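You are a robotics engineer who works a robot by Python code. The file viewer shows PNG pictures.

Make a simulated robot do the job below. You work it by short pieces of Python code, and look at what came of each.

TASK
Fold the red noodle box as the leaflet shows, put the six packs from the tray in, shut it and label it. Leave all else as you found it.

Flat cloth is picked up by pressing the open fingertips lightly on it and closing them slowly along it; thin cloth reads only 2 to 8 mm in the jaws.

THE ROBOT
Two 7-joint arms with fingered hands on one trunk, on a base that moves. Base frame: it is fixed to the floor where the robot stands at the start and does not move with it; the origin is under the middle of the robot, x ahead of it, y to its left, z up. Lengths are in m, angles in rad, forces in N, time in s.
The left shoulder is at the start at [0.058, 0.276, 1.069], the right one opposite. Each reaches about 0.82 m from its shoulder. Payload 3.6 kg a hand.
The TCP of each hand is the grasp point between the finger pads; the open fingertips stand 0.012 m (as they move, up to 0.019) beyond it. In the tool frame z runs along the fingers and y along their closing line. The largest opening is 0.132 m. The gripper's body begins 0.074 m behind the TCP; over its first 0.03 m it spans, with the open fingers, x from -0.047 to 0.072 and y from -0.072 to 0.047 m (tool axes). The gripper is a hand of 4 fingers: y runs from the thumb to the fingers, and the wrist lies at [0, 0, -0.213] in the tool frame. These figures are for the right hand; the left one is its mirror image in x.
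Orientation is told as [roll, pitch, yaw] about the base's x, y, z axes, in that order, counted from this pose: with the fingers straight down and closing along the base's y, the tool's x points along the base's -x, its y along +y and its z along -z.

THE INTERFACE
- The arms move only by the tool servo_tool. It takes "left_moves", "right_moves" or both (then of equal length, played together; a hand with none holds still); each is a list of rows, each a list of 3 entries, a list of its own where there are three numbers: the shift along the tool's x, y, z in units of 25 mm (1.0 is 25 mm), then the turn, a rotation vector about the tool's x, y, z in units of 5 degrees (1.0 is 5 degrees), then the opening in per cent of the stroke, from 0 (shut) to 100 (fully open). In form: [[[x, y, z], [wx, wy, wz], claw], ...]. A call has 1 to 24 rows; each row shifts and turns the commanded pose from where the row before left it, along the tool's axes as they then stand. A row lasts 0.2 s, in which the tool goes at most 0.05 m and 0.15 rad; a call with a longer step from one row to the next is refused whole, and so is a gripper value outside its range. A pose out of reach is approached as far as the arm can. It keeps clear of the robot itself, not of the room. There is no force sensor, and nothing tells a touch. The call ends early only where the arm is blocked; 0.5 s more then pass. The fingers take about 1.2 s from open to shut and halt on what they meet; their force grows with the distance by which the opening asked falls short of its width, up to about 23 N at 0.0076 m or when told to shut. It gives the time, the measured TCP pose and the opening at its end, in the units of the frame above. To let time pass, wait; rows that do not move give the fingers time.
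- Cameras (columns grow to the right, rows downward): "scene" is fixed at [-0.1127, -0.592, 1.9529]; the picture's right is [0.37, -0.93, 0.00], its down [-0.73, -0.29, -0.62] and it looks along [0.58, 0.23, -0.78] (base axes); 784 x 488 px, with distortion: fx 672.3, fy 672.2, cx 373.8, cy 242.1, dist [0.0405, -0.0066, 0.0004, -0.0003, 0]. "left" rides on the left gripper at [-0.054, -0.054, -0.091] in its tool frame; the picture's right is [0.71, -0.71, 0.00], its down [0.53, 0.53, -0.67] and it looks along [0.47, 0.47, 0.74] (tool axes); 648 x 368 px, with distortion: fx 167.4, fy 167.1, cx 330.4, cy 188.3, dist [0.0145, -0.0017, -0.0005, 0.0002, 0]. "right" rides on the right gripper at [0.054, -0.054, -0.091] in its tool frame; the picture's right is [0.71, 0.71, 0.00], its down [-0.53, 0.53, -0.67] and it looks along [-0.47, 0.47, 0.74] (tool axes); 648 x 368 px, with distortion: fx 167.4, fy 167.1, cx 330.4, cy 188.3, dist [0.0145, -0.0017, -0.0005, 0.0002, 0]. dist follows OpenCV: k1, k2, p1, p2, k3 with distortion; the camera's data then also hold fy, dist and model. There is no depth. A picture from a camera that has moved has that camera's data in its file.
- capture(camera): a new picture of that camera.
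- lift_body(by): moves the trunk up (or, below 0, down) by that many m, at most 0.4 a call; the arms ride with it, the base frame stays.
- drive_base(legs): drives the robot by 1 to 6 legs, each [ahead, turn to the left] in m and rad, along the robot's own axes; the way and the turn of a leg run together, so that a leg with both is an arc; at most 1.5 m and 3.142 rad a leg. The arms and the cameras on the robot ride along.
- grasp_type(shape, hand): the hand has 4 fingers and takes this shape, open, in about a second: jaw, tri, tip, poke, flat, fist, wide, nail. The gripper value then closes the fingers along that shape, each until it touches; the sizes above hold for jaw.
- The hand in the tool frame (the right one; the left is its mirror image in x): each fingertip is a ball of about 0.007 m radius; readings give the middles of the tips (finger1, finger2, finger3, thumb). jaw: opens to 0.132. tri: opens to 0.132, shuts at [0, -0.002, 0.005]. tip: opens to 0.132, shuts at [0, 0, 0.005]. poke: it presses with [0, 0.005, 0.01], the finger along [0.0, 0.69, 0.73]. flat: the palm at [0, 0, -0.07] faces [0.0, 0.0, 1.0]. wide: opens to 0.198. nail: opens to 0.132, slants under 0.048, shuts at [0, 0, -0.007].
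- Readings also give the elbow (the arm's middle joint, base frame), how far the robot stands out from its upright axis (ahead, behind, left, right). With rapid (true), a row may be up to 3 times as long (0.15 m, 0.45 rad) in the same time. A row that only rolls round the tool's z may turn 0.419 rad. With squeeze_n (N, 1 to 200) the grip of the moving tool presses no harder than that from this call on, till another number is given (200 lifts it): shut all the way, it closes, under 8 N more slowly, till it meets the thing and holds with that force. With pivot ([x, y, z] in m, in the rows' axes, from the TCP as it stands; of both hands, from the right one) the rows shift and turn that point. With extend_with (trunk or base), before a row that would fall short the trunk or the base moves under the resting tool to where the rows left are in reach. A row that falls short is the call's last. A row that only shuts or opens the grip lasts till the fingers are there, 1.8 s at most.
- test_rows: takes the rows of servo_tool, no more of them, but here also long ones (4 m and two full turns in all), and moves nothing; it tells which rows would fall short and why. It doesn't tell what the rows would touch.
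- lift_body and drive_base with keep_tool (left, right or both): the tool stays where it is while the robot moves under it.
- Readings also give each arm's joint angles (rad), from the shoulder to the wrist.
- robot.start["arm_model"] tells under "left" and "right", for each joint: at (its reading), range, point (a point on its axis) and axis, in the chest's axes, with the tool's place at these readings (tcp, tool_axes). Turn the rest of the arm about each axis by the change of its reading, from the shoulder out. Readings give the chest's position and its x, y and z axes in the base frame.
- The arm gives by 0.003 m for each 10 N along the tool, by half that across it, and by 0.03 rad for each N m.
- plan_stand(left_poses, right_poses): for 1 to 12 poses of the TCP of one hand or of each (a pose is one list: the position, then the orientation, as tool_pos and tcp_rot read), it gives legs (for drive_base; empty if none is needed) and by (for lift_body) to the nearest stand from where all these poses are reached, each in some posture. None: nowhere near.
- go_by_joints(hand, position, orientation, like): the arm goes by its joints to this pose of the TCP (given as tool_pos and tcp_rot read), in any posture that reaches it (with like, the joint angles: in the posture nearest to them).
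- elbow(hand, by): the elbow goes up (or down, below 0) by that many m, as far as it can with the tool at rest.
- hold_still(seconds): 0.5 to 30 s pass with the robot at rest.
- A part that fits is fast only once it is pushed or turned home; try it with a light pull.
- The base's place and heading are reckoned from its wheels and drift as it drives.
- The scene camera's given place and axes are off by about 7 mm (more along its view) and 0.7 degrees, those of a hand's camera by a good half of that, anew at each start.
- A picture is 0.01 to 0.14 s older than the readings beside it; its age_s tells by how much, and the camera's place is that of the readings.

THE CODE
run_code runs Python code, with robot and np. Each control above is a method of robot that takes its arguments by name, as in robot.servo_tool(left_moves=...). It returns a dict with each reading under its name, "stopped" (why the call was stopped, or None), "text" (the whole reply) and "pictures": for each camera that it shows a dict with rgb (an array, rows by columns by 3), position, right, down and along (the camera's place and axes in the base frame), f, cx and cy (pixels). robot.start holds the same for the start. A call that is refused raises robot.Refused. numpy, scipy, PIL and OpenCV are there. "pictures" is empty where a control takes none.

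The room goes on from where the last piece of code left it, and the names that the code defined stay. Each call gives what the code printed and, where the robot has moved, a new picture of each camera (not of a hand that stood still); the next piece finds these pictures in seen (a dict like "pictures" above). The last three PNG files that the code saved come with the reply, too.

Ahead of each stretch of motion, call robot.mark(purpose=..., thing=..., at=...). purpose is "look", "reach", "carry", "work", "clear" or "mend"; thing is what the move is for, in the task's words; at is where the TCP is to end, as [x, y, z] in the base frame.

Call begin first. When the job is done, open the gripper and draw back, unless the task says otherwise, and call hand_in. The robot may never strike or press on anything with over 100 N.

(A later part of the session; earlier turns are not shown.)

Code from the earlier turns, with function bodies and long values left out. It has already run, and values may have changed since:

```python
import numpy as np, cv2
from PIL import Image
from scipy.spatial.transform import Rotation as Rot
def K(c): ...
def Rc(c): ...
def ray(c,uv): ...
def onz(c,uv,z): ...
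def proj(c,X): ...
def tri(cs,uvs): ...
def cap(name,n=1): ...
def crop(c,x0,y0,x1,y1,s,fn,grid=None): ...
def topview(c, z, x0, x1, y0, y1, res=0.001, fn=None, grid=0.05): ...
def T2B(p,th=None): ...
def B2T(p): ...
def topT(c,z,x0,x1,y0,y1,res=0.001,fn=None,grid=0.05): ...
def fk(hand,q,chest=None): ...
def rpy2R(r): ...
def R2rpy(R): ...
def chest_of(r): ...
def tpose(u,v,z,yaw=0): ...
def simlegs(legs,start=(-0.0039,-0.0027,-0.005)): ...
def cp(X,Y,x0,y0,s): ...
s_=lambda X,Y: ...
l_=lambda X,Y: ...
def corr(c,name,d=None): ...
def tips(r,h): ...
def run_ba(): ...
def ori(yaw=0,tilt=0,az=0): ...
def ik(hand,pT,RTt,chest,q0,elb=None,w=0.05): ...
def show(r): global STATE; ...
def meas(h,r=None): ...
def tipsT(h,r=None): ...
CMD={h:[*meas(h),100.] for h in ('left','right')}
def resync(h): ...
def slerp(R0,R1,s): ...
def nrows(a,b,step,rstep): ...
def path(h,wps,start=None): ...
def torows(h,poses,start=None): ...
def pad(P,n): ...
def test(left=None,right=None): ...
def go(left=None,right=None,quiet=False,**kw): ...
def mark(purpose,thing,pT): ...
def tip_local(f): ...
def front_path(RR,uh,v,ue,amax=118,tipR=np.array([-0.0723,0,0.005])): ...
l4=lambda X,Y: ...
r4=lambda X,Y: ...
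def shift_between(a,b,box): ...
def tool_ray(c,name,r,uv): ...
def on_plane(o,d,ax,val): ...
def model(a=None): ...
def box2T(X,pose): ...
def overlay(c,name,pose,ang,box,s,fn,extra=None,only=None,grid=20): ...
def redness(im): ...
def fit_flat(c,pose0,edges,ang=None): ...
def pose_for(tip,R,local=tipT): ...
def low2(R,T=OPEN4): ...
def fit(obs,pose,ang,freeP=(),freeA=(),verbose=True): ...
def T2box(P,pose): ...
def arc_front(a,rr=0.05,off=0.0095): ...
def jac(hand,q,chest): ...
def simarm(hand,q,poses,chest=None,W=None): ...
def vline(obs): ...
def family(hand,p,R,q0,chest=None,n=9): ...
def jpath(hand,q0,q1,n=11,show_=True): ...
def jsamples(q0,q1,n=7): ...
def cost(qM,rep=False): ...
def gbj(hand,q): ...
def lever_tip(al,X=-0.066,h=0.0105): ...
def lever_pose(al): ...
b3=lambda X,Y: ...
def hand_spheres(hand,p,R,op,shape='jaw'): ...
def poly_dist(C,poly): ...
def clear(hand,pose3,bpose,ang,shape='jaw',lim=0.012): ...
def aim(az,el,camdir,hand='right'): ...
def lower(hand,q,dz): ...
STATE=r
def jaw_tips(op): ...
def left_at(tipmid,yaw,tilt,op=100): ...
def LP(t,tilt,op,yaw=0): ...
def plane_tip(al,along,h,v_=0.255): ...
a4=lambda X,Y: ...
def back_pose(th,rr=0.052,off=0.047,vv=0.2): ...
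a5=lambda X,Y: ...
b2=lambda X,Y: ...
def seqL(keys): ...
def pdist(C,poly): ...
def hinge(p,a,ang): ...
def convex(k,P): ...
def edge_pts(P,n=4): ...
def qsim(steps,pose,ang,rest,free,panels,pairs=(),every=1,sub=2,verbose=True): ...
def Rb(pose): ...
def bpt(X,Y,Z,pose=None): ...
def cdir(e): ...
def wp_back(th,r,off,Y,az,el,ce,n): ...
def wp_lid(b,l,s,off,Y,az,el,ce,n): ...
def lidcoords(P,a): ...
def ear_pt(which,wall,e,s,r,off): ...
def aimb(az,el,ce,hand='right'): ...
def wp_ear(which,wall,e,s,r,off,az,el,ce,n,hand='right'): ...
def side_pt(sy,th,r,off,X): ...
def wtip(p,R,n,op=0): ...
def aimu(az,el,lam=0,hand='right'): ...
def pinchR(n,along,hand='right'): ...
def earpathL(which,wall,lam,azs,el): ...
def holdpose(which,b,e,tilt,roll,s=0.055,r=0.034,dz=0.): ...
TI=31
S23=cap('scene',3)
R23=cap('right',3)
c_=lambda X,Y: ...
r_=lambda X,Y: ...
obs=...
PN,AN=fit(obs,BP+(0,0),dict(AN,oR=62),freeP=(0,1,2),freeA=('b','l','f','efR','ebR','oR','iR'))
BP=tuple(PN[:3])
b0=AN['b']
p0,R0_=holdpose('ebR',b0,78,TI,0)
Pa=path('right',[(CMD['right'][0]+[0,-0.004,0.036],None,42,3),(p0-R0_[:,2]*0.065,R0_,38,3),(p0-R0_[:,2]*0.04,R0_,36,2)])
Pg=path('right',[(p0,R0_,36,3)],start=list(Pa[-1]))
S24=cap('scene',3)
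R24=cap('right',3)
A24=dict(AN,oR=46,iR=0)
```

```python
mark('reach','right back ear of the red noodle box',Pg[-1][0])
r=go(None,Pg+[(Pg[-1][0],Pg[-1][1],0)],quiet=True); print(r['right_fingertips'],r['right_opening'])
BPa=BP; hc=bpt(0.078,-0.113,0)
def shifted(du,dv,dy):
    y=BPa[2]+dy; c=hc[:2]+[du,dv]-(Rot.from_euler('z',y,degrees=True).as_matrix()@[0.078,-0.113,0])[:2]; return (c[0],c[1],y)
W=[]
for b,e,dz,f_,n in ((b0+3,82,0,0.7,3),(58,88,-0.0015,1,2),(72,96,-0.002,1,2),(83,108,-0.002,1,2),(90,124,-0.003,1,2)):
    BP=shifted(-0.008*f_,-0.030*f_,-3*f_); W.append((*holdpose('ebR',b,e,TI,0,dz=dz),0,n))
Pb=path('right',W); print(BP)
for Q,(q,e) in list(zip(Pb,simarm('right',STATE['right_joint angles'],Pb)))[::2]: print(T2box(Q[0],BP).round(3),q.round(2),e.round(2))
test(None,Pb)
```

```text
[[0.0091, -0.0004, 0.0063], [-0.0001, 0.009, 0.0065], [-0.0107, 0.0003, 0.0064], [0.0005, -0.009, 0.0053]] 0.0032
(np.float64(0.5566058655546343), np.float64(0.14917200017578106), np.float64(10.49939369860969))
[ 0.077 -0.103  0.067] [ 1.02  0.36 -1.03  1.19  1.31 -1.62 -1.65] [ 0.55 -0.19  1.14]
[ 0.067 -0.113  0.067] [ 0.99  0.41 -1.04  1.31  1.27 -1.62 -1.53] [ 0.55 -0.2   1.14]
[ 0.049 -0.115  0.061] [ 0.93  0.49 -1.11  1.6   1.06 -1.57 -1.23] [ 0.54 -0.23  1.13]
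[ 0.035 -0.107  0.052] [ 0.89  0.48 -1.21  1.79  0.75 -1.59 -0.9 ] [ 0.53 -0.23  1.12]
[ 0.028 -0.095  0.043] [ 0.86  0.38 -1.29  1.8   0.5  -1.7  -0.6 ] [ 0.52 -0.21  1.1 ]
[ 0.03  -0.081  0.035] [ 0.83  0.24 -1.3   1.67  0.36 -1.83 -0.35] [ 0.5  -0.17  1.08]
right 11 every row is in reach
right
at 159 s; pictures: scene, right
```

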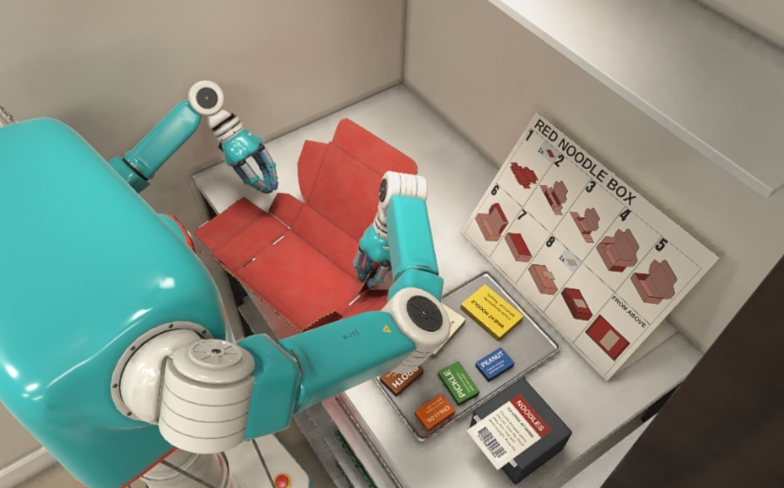

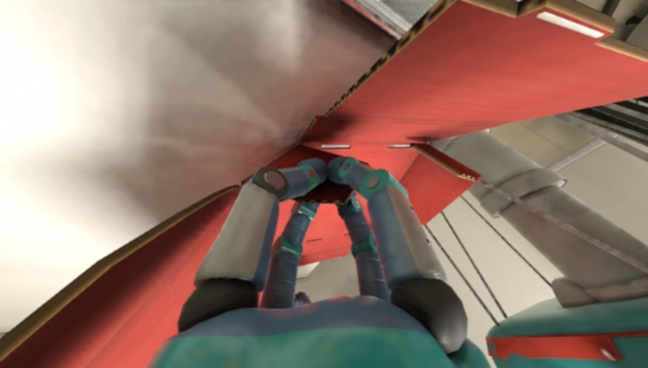

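```python
mark('work','back wall of the red noodle box',Pb[-1][0])
r=go(None,Pb)
S25=cap('scene',3); R25=cap('right',3); L25=cap('left',3)
A25=dict(A24,b=90,ebR=124)
overlay(S25,'scene',BP,A25,(180,100,440,380),4,'b.png')
overlay(R25,'right',BP,A25,(100,0,560,368),3,'r.png')
overlay(L25,'left',BP,A25,(100,0,560,368),3,'l.png')
```

```text
Traceback (most recent call last):
  File "code127", line 3, in <module>
    r=go(None,Pb)
  File "code16", line 42, in go
    r=robot.servo_tool(**args,**kw)
Refused: row 10 steps farther than a row can; nothing moved
at 159 s; pictures: scene
```

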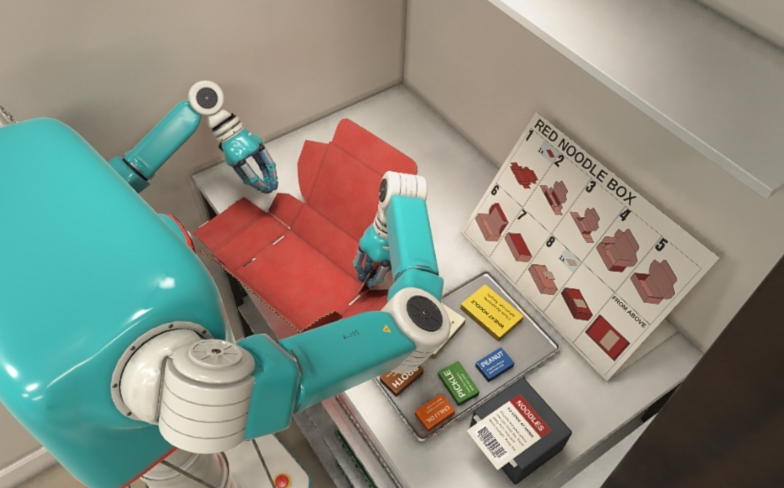

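```python
def path(h,wps,start=None):
    cur=[np.array(x) if not np.isscalar(x) else x for x in (start or CMD[h])]; out=[]
    for w in wps:
        p,R,o,st=w
        nx=[cur[0] if p is None else np.array(p,float),cur[1] if R is None else R,cur[2] if o is None else o]
        n=max(st,nrows(cur,nx,0.045,0.145)) if isinstance(st,int) else nrows(cur,nx,st,0.14)
        for i in range(1,n+1):
            s=i/n; out.append((cur[0]+(nx[0]-cur[0])*s,slerp(cur[1],nx[1],s),cur[2]+(nx[2]-cur[2])*s))
        cur=nx
    return out
Pb=path('right',W)
r=go(None,Pb)
S25=cap('scene',3); R25=cap('right',3); L25=cap('left',3)
A25=dict(A24,b=90,ebR=124)
overlay(S25,'scene',BP,A25,(180,100,440,380),4,'b.png')
overlay(R25,'right',BP,A25,(100,0,560,368),3,'r.png')
overlay(L25,'left',BP,A25,(100,0,560,368),3,'l.png')
```

```text
left p [0.5986 0.3615 0.9331] z [ 0.2  -0.64 -0.74] y [-0.62 -0.67  0.4 ] open 0.0 elb [0.284 0.456 1.002] q [ 0.3   0.26  0.09  1.68  0.99 -1.76 -2.08]
right p [0.6018 0.0736 0.8804] z [ 0.48 -0.2  -0.85] y [-0.26  0.89 -0.36] open 0.0047 elb [ 0.502 -0.167  1.075] q [ 0.83  0.24 -1.29  1.68  0.34 -1.84 -0.35]
chest [0.195 0.081 1.279] t 162.2
right joints allow a turn about the tool's z of [2.618, -3.316]
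 err right [ 0.7 -1.6  2.8] [ 0.3 -0.8 -0.4]
at 162 s; pictures: scene, right, b.png, r.png, l.png
```

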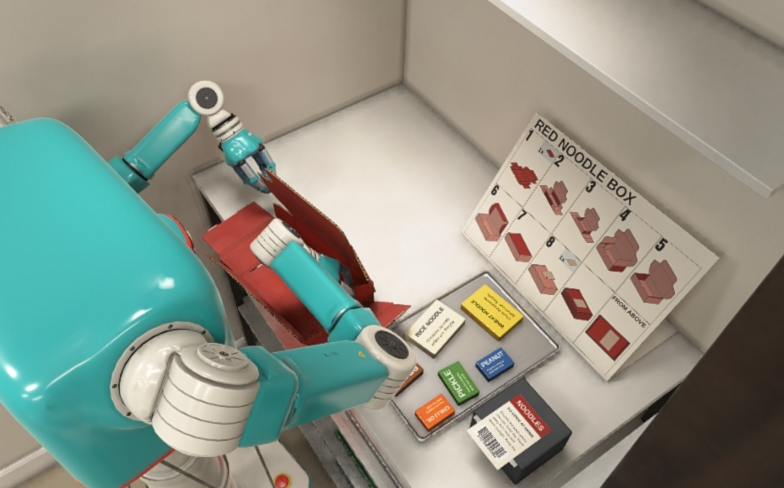

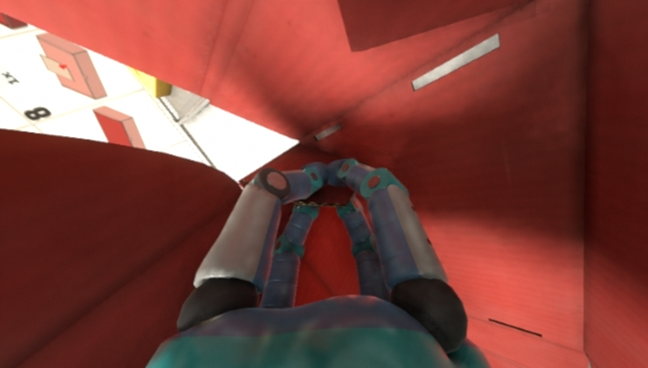

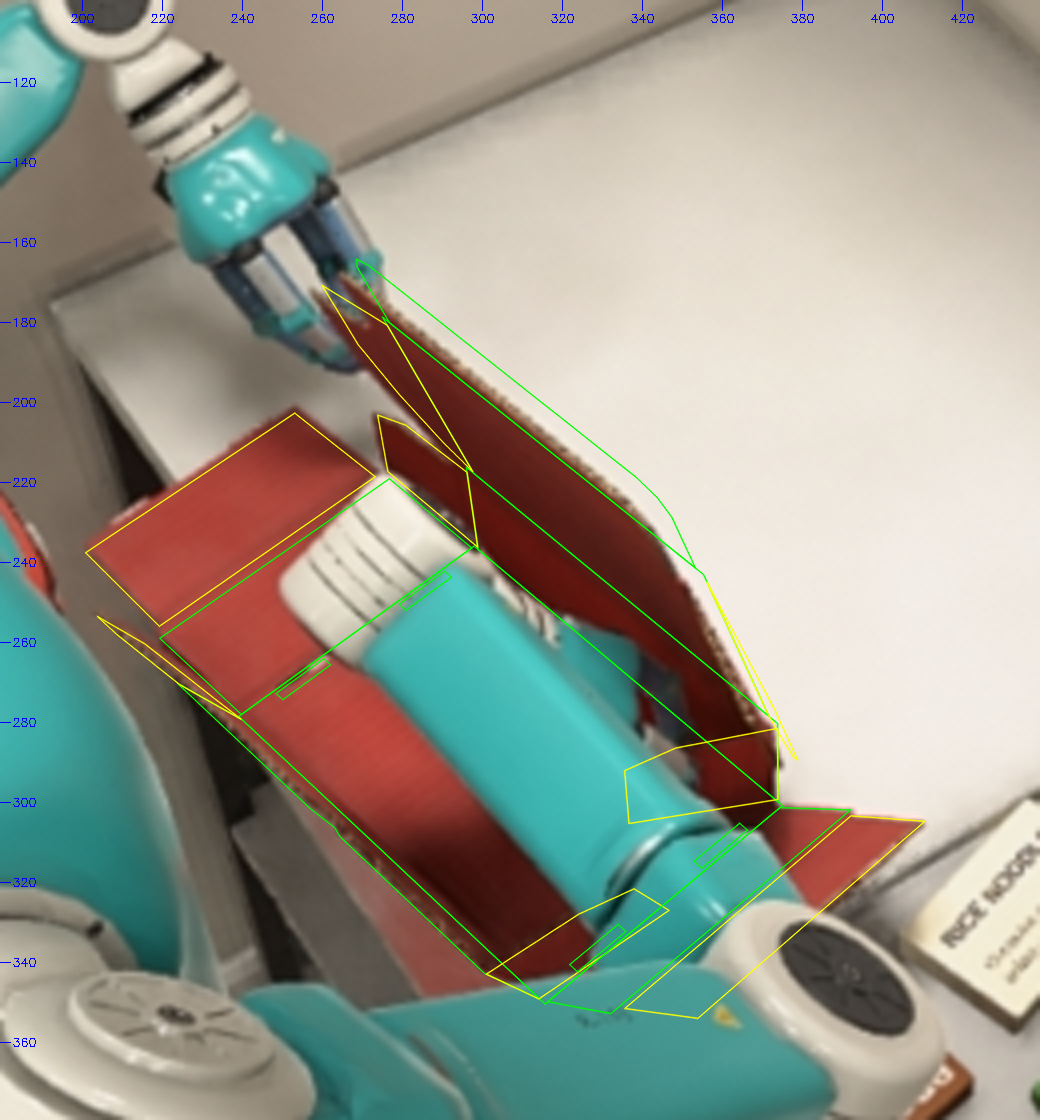

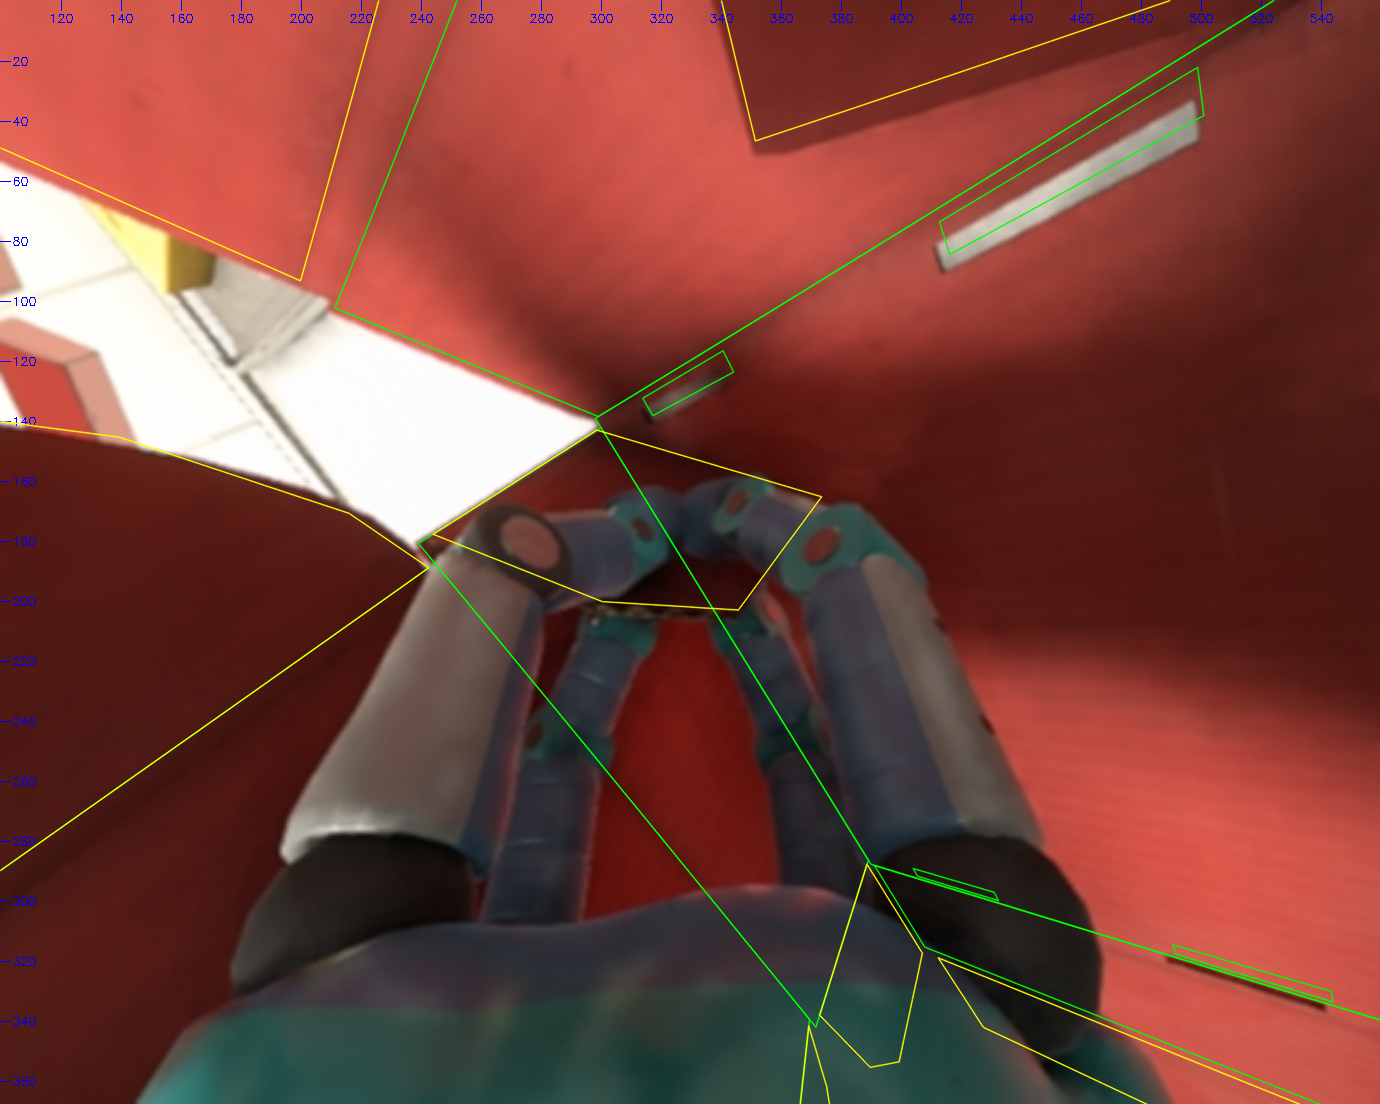

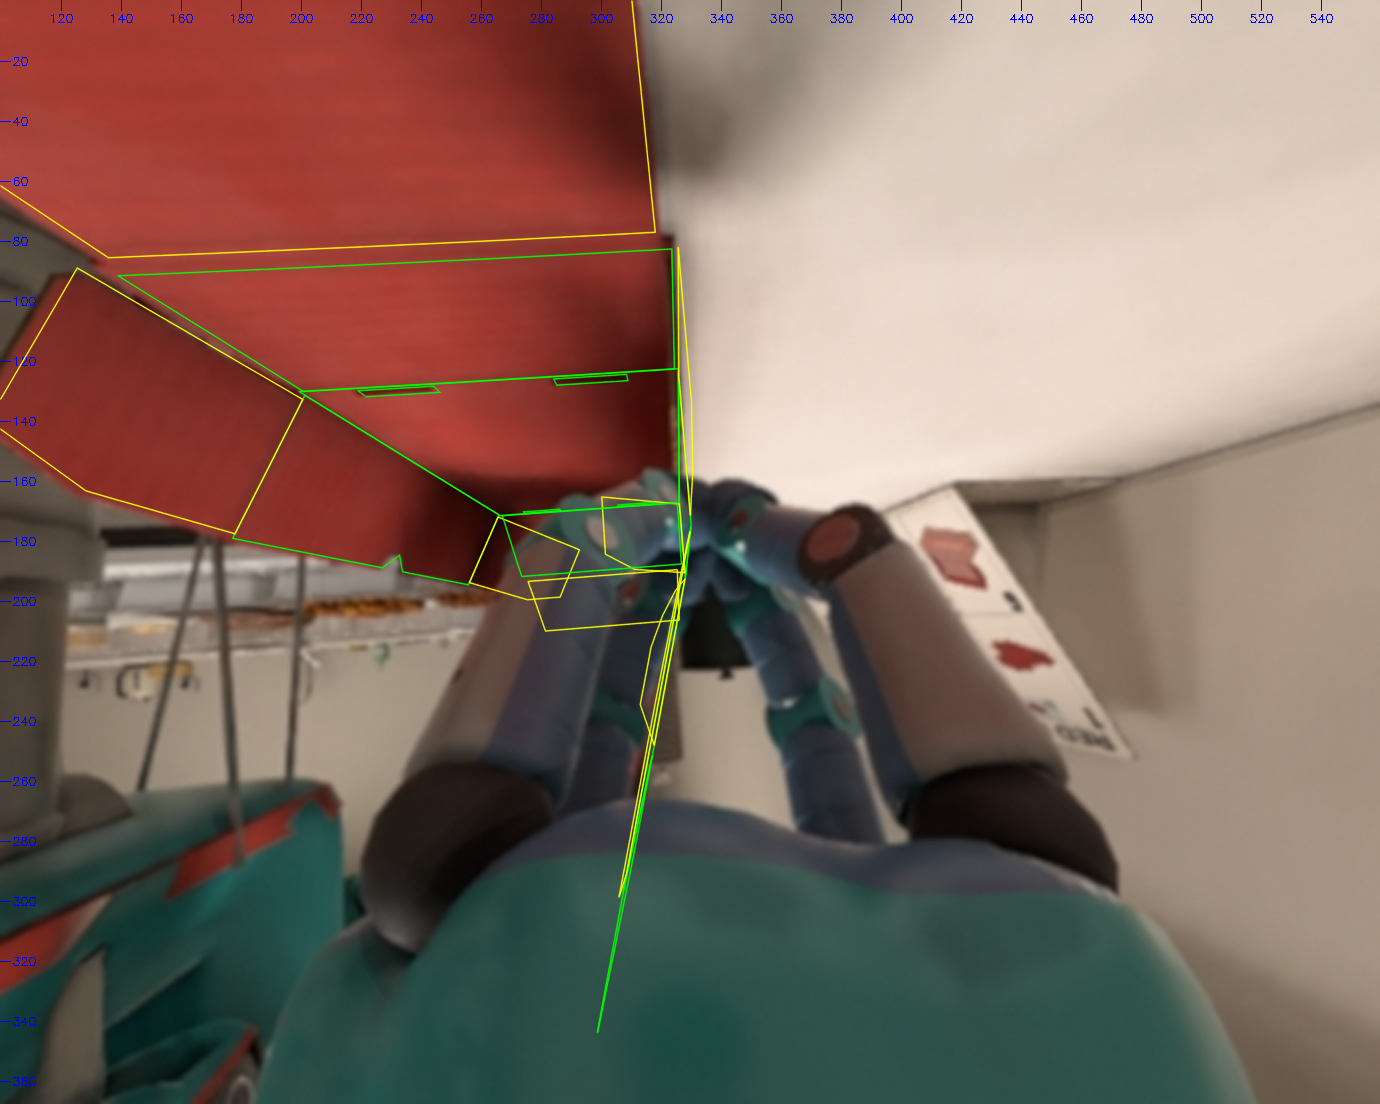

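```python
def wp_earL(which,wall,e,s,r,off,az,el,lam,n):
    R=aimu(az,el,lam,'left'); return (bpt(*ear_pt(which,wall,e,s,r,off))-R[:,2]*0.005,R,0,n)
W=[wtip((0.105,0.205,0.05),aimu(-82,47,188,'left'),3),wtip((0.104,0.172,0.028),aimu(-82,47,188,'left'),2),
 wp_earL('ebL',91,20,0.057,0.028,0.012,-81,47,188,3),wp_earL('ebL',91,55,0.054,0.028,0.011,-76,46,188,3),wp_earL('ebL',91,85,0.052,0.028,0.010,-68,45,188,3),
 wp_earL('ebL',91,115,0.052,0.028,0.010,-58,45,188,3),wp_earL('ebL',91,147,0.052,0.028,0.009,-48,45,188,3)]
PL=path('left',W)
A25=dict(A24,b=91,ebR=124,l=17)
hold=(*meas('right'),0)
a1,r1,lg=qsim([[('left',P,'jaw')] for P in PL],BP,A25,dict(l=17),['ebL','dL'],['ebL','dL'])
Cr,rr,_=hand_spheres('right',*hold)
for P,a,(q,e) in zip(PL,lg,simarm('left',STATE['left_joint angles'],PL)):
    C,rad,_=hand_spheres('left',*P); dd=(np.linalg.norm(C[:,None]-Cr[None],axis=2)-rad[:,None]-rr[None]).min()
    print(T2box(P[0],BP).round(3),q.round(2),e.round(2),{k:v for k,v in clear('left',P,BP,a,lim=0.012).items() if k!='ebL'},round(dd,3))
test(PL)
```

```text
0 {'ebL': 0, 'dL': 0} []
1 {'ebL': 0, 'dL': 0} []
2 {'ebL': 0, 'dL': 0} []
3 {'ebL': 0, 'dL': 0} []
4 {'ebL': 7, 'dL': 0} ['ebL/l:f2']
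5 {'ebL': 17, 'dL': 0} ['ebL/l:f2']
6 {'ebL': 26, 'dL': 0} ['ebL/l:f2']
7 {'ebL': 36, 'dL': 0} ['ebL/l:f2']
8 {'ebL': 46, 'dL': 0} ['ebL/l:f2']
9 {'ebL': 56, 'dL': 0} ['ebL/l:f2']
10 {'ebL': 65, 'dL': 0} ['ebL/l:f2']
11 {'ebL': 73, 'dL': 0} ['ebL/l:f2']
12 {'ebL': 82, 'dL': 0} ['ebL/l:f2']
13 {'ebL': 90, 'dL': 0} ['ebL/l:f2']
14 {'ebL': 99, 'dL': 0} ['ebL/l:f2']
15 {'ebL': 108, 'dL': 0} ['ebL/l:f2']
16 {'ebL': 117, 'dL': 0} ['ebL/l:f3']
17 {'ebL': 129, 'dL': 0} ['ebL/l:f3']
18 {'ebL': 143, 'dL': 0} ['ebL/l:f3']
19 {'ebL': 147, 'dL': 0} ['ebL/l:f3(-6)']
[0.088 0.205 0.078] [ 0.31  0.26  0.09  1.61  0.98 -1.72 -2.12] [0.29 0.46 1.  ] {} 0.21
[0.096 0.207 0.066] [ 0.32  0.26  0.09  1.55  0.98 -1.69 -2.17] [0.29 0.46 1.  ] {'wall': 'wrist 19'} 0.215
[0.105 0.208 0.054] [ 0.34  0.26  0.09  1.48  0.98 -1.65 -2.21] [0.29 0.46 1.01] {'wall': 'wrist 15'} 0.22
[0.104 0.192 0.043] [ 0.34  0.23  0.07  1.46  0.95 -1.62 -2.21] [0.29 0.45 1.  ] {} 0.207
[0.104 0.175 0.032] [ 0.33  0.2   0.04  1.44  0.93 -1.58 -2.21] [0.3  0.44 1.  ] {} 0.193
[0.092 0.175 0.032] [ 0.3   0.19  0.04  1.5   0.92 -1.59 -2.2 ] [0.28 0.44 1.  ] {} 0.189
[0.08  0.174 0.032] [ 0.26  0.19  0.04  1.55  0.92 -1.6  -2.18] [0.27 0.43 0.99] {} 0.185
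[0.069 0.174 0.032] [ 0.22  0.18  0.03  1.6   0.91 -1.6  -2.16] [0.26 0.43 0.99] {} 0.182
[0.059 0.168 0.031] [ 0.18  0.16  0.03  1.66  0.89 -1.59 -2.13] [0.25 0.42 0.98] {} 0.174
[0.049 0.162 0.031] [ 0.14  0.14  0.02  1.71  0.87 -1.58 -2.1 ] [0.23 0.42 0.98] {} 0.167
[0.039 0.156 0.031] [ 0.09  0.12  0.01  1.77  0.85 -1.56 -2.08] [0.22 0.41 0.97] {} 0.159
[0.034 0.148 0.031] [ 0.06  0.09 -0.    1.8   0.81 -1.54 -2.04] [0.21 0.4  0.97] {} 0.149
[0.03  0.139 0.031] [ 0.03  0.06 -0.02  1.84  0.77 -1.51 -2.  ] [0.2  0.39 0.97] {} 0.139
[0.025 0.131 0.031] [-0.01  0.03 -0.03  1.87  0.73 -1.48 -1.97] [0.19 0.38 0.97] {} 0.13
[0.025 0.122 0.031] [-0.03 -0.   -0.05  1.9   0.66 -1.44 -1.92] [0.19 0.36 0.97] {} 0.119
[0.025 0.112 0.031] [-0.06 -0.04 -0.07  1.92  0.6  -1.41 -1.88] [0.18 0.35 0.97] {} 0.109
[0.024 0.103 0.031] [-0.08 -0.08 -0.1   1.94  0.53 -1.38 -1.84] [0.18 0.34 0.97] {} 0.098
[0.029 0.094 0.031] [-0.09 -0.12 -0.11  1.94  0.46 -1.34 -1.79] [0.18 0.32 0.97] {} 0.089
[0.034 0.086 0.031] [-0.1  -0.16 -0.13  1.93  0.39 -1.3  -1.75] [0.18 0.31 0.97] {'l': 'f3 11'} 0.08
[0.039 0.077 0.031] [-0.1  -0.2  -0.15  1.92  0.32 -1.27 -1.71] [0.18 0.3  0.97] {'b': 'f3 12', 'l': 'f3 7'} 0.072
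left 20 every row is in reach
left
at 162 s; pictures: scene
```

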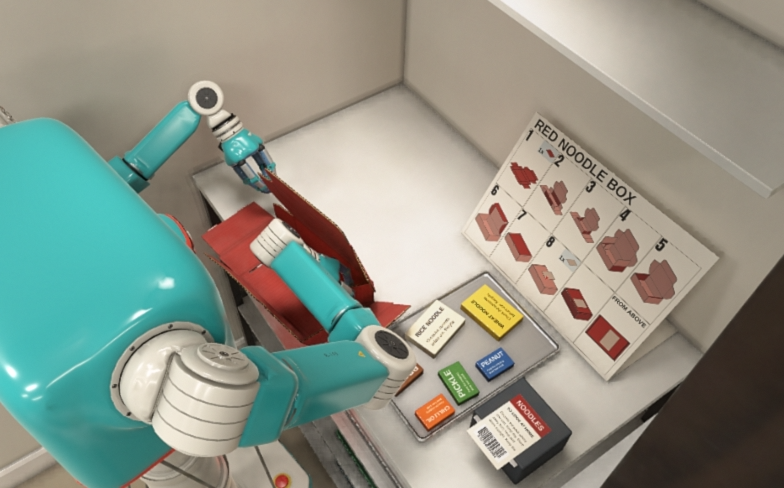

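```python
W[0]=wtip((0.104,0.194,0.052),aimu(-81,48,188,'left'),3)
W[-1]=wp_earL('ebL',90,145,0.052,0.028,0.009,-48,45,188,3)
PL=path('left',W)
mark('work','left back ear of the red noodle box',PL[-1][0])
r=go(PL)
S26=cap('scene',3); L26=cap('left',3)
A26=dict(A25,ebL=145)
overlay(S26,'scene',BP,A26,(180,140,440,380),4,'b.png')
overlay(L26,'left',BP,A26,(100,0,560,368),3,'l.png')
```

```text
left p [0.572  0.2515 0.8742] z [ 0.56 -0.44 -0.7 ] y [-0.15 -0.88  0.44] open 0.0 elb [0.171 0.318 0.968] q [-0.12 -0.13 -0.13  1.96  0.41 -1.28 -1.69]
right p [0.6117 0.0582 0.883 ] z [ 0.5  -0.24 -0.83] y [-0.22  0.89 -0.39] open 0.0038 elb [ 0.504 -0.183  1.079] q [ 0.83  0.26 -1.29  1.68  0.32 -1.86 -0.34]
chest [0.193 0.082 1.278] t 166.7
left joints allow a turn about the tool's z of [4.538, 0.0]
 err left [-8.1 18.5  0.4] [-1.  -0.2 -0.2]
at 167 s; pictures: scene, right, left, b.png, l.png
```

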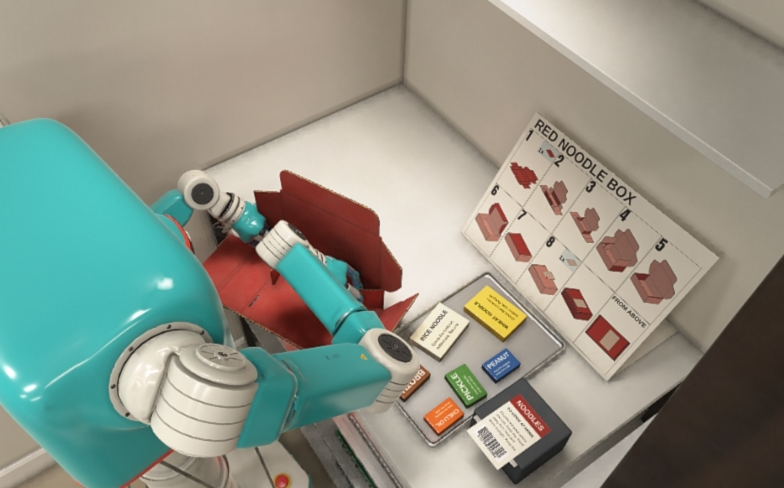

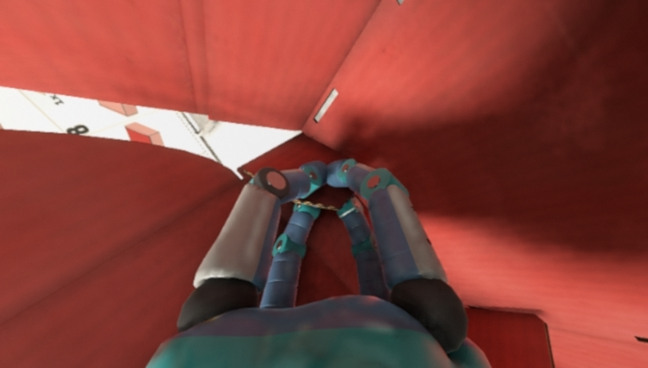

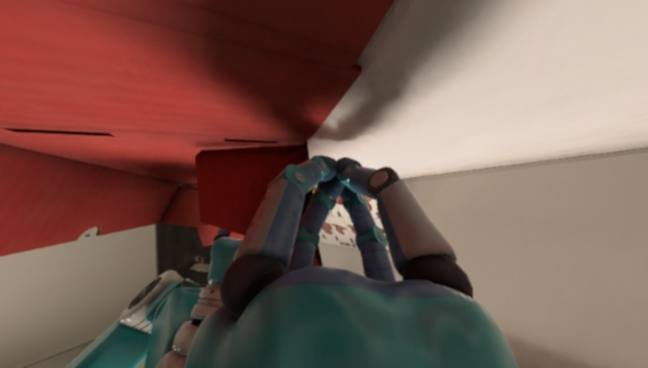

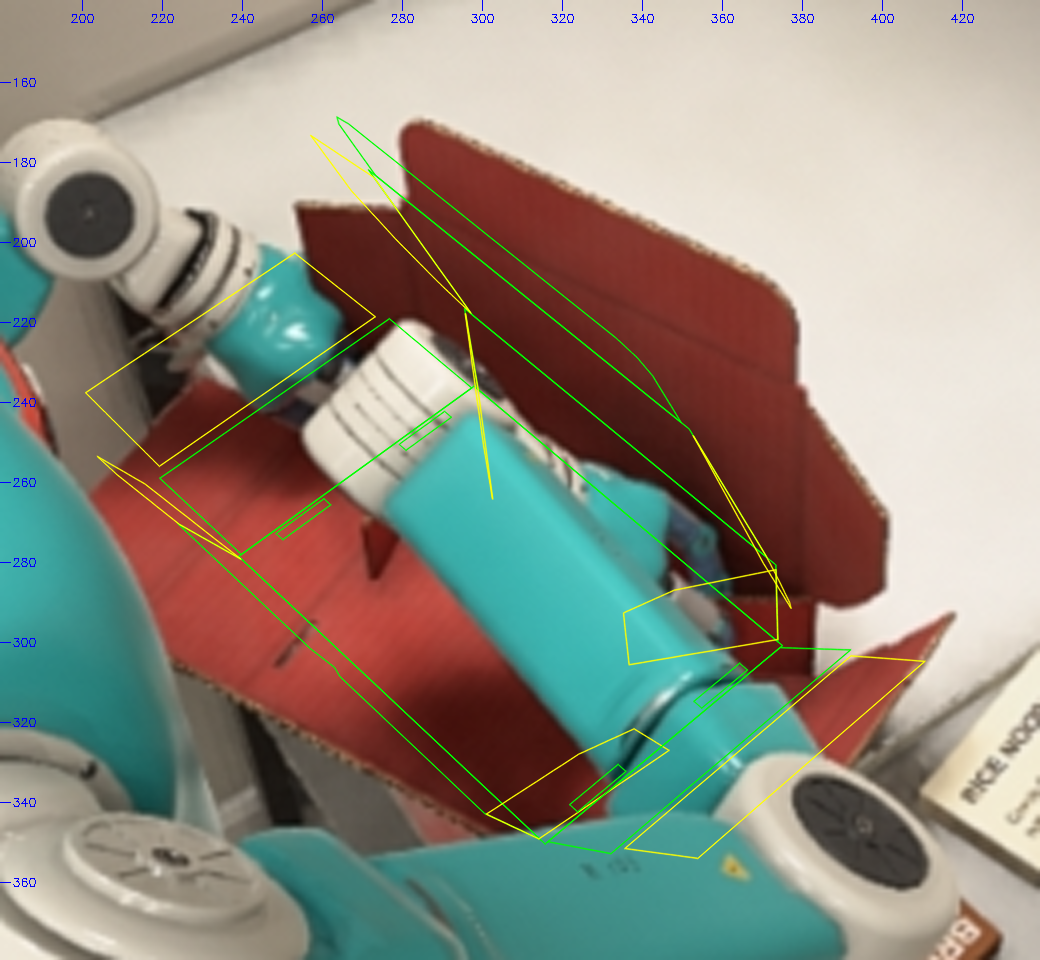

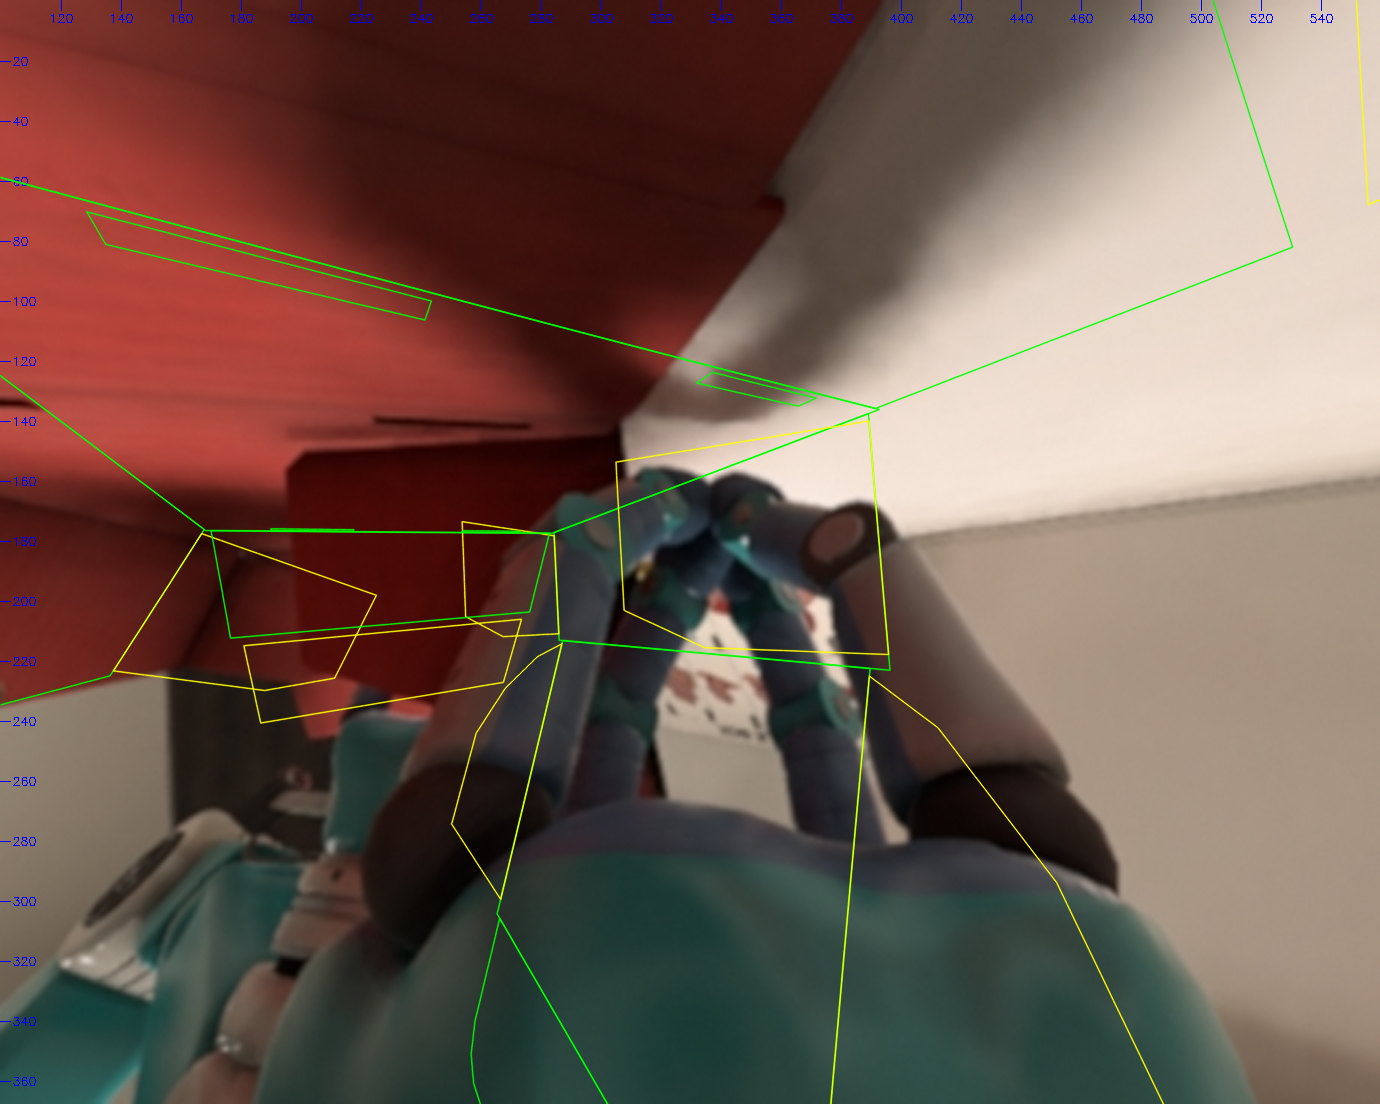

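```python
print(STATE['right_fingertips'],STATE['left_fingertips'])
PL=path('left',[(CMD['left'][0]+np.array([-0.022,0.052,0.004]),None,0,4)])
mark('mend','left back ear of the red noodle box',PL[-1][0])
r=go(PL)
print('right err',(meas('right')[0]-CMD['right'][0]).round(4))
S27=cap('scene',4); L27=cap('left',3); R27=cap('right',3)
crop(S27,180,150,460,400,5,'a.png',grid=20)
Image.fromarray(L27['rgb']).resize((1296,736),Image.LANCZOS).save('l.png')
Image.fromarray(R27['rgb']).resize((1296,736),Image.LANCZOS).save('r.png')
```

```text
[[0.0062, -0.0003, 0.0038], [-0.0006, 0.0087, 0.0054], [-0.0066, -0.0008, 0.0048], [0.0001, -0.0076, 0.0046]] [[-0.0068, 0.0, 0.0064], [0.0002, -0.0013, 0.0028], [0.0061, -0.0001, 0.0066], [0.0008, -0.0068, 0.0073]]
left p [0.5591 0.2842 0.8781] z [ 0.56 -0.43 -0.71] y [-0.15 -0.89  0.43] open 0.0 elb [0.161 0.344 0.968] q [-0.14 -0.05 -0.09  2.02  0.48 -1.32 -1.69]
right p [0.6012 0.0747 0.8819] z [ 0.48 -0.21 -0.85] y [-0.26  0.89 -0.37] open 0.0039 elb [ 0.504 -0.17   1.073] q [ 0.83  0.24 -1.29  1.68  0.34 -1.84 -0.35]
chest [0.195 0.08  1.278] t 168.6
left joints allow a turn about the tool's z of [4.538, -0.349]
 err left [ 1.  -0.9  0.3] [-0.1  0.3  0. ]
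right err [ 0.0001 -0.0006  0.0043]
at 169 s; pictures: scene, right, left, a.png, l.png, r.png
```

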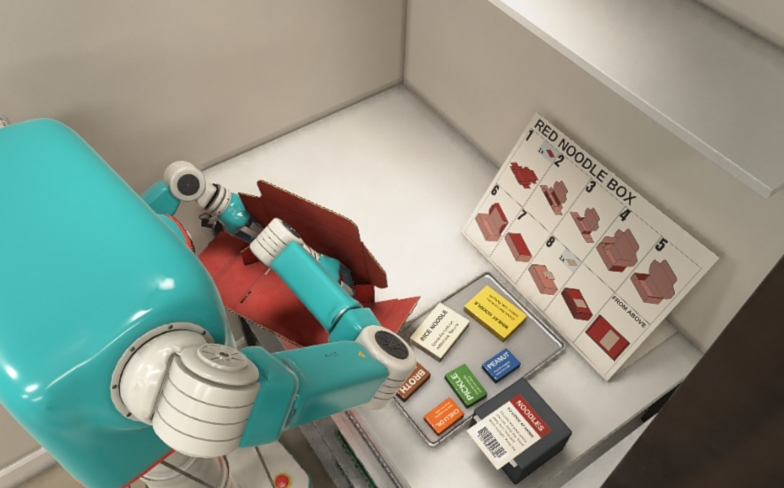

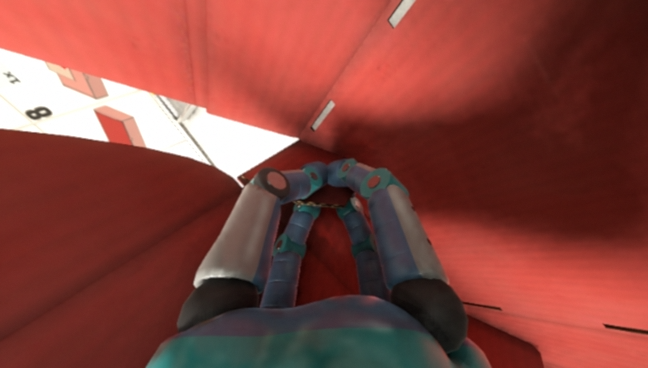

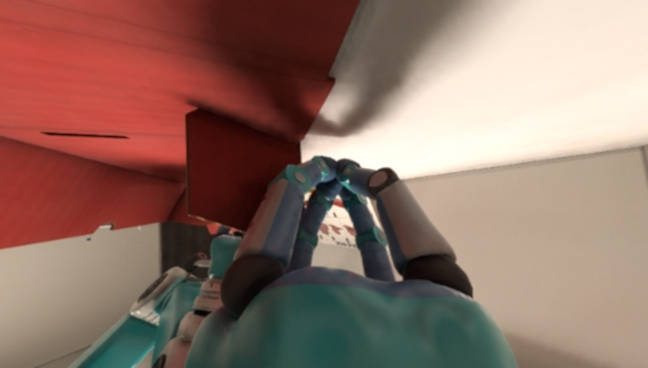

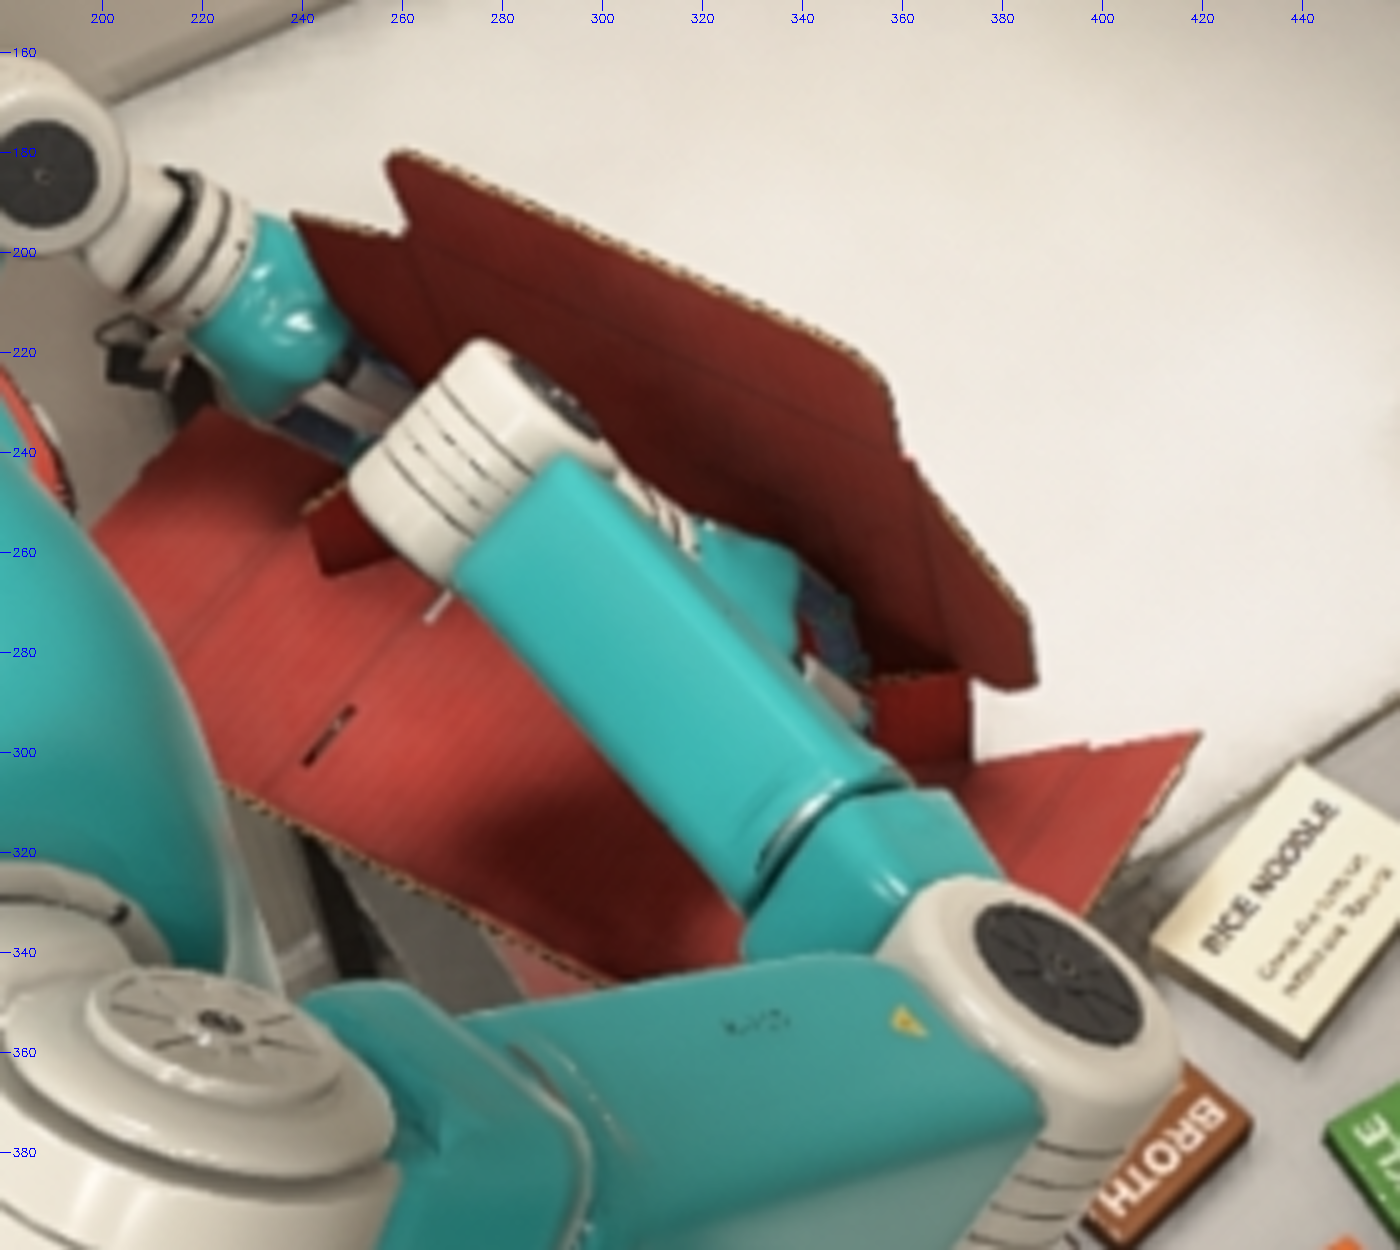

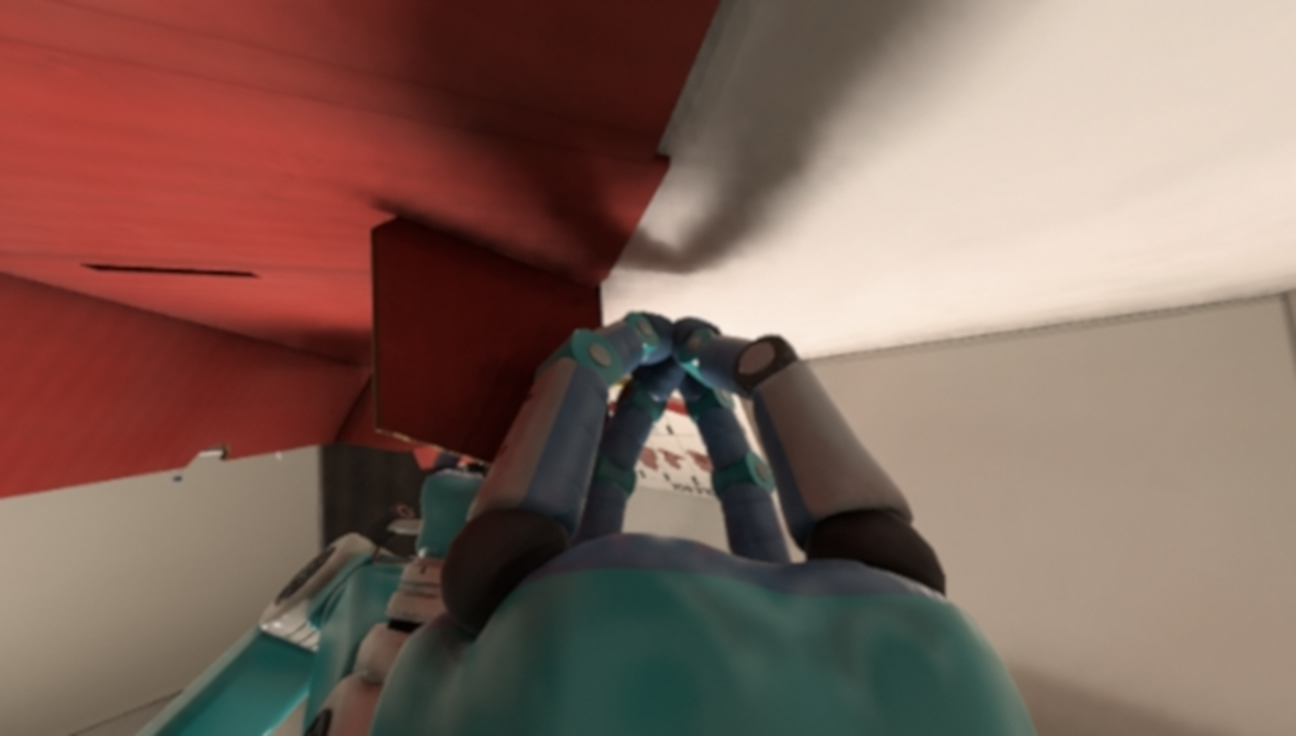

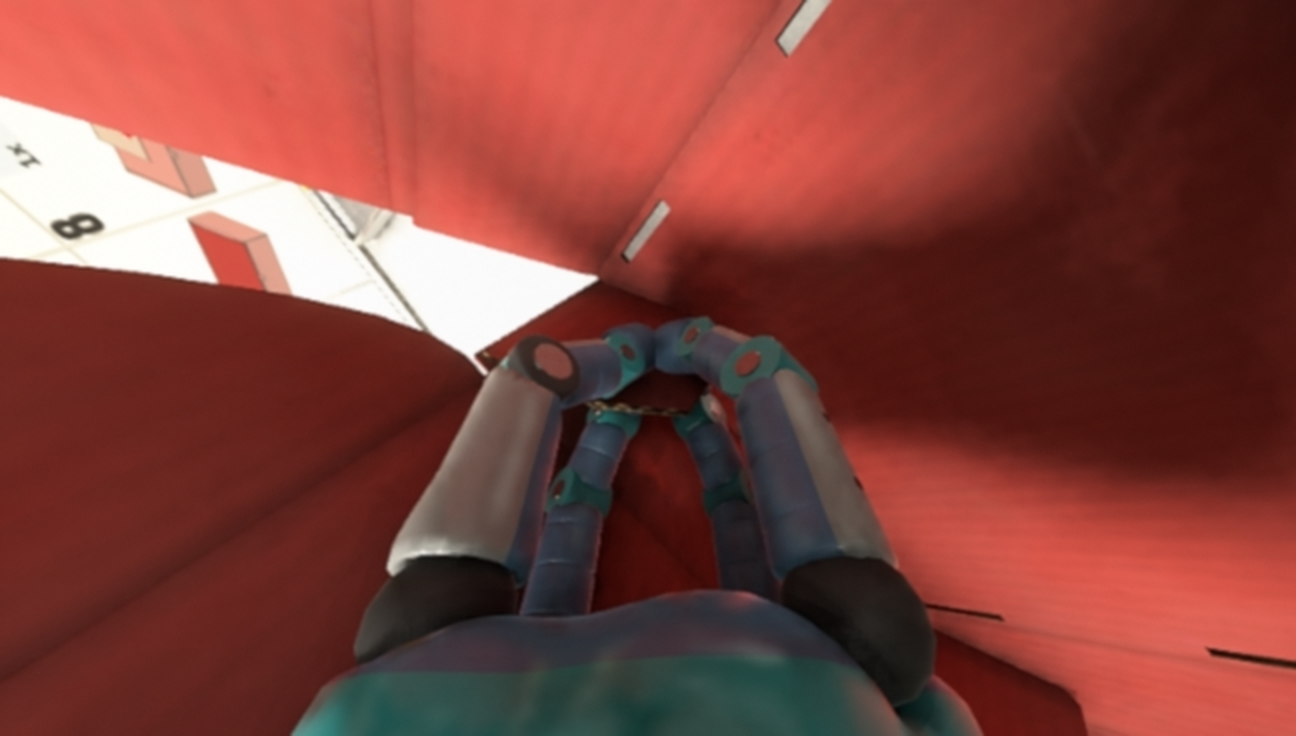

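```python
c_=lambda X,Y: cp(X,Y,180,150,5); r_=lambda X,Y: cp(X,Y,0,0,2)
obs=[(S27,'scene','iL',2,c_(204,406)),(S27,'scene','sLb',2,c_(303,764)),(S27,'scene','sLb',3,c_(347,705)),(S27,'scene','sLa',3,c_(424,621)),(S27,'scene','iR',2,c_(1203,731)),(S27,'scene','oR',2,c_(1087,742)),(S27,'scene','dL',4,c_(291,212)),(S27,'scene','l',1,c_(914,459)),
(S27,'scene','ebL',2,c_(303,513)),(S27,'scene','f',('e',1),c_(520,945)),(S27,'scene','f',('e',4),c_(280,812)),(S27,'scene','dR',4,c_(1028,612)),
(L27,'left','oL',2,r_(670,157)),(L27,'left','ebL',2,r_(377,431)),(R27,'right','base',1,r_(600,280)),(R27,'right','oR',2,r_(413,222)),(R27,'right','sRa',1,r_(632,262))]
PN,AN=fit(obs,(0.53,0.11,30,0,0),dict(A25,ebL=55,ebR=143),freeP=(0,1,2),freeA=('b','l','f','ebL','oR','iR','dR'))
BP=tuple(PN[:3]); AN['ebR']=143
overlay(S27,'scene',BP,AN,(170,150,460,400),4,'b.png')
overlay(L27,'left',BP,AN,(0,0,648,368),2,'l.png')
print(T2box(meas('right')[0],BP).round(3),T2box(meas('left')[0],BP).round(3))
for k in ('base','iL','oR'): print(k,box2T(model(AN)[k],BP).round(3).tolist())
print(B2T(onz(corr(S27,'scene'),[(432,447),(567,347),(489,271)],0.855)).round(3))
```

```text
pose [ 0.5335  0.1207 25.4737  0.      0.    ] {'b': 89.2, 'l': 11.9, 'f': 64.9, 'ebL': 54.9, 'oR': 45.1, 'iR': 1.5, 'dR': 21.3} res 2.4
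[ 0.041 -0.071  0.04 ] [0.093 0.137 0.036]
base [[0.513, -0.018, 0.842], [0.654, 0.05, 0.842], [0.554, 0.259, 0.842], [0.413, 0.192, 0.842]]
iL [[0.387, 0.262, 0.842], [0.36, 0.323, 0.842], [0.486, 0.383, 0.842], [0.517, 0.324, 0.842]]
oR [[0.514, -0.017, 0.842], [0.535, -0.06, 0.89], [0.673, 0.006, 0.89], [0.652, 0.049, 0.842]]
[[ 0.564 -0.252  0.855]
 [ 0.885 -0.242  0.855]
 [ 0.88  -0.028  0.855]]
at 169 s; pictures: b.png, l.png
```

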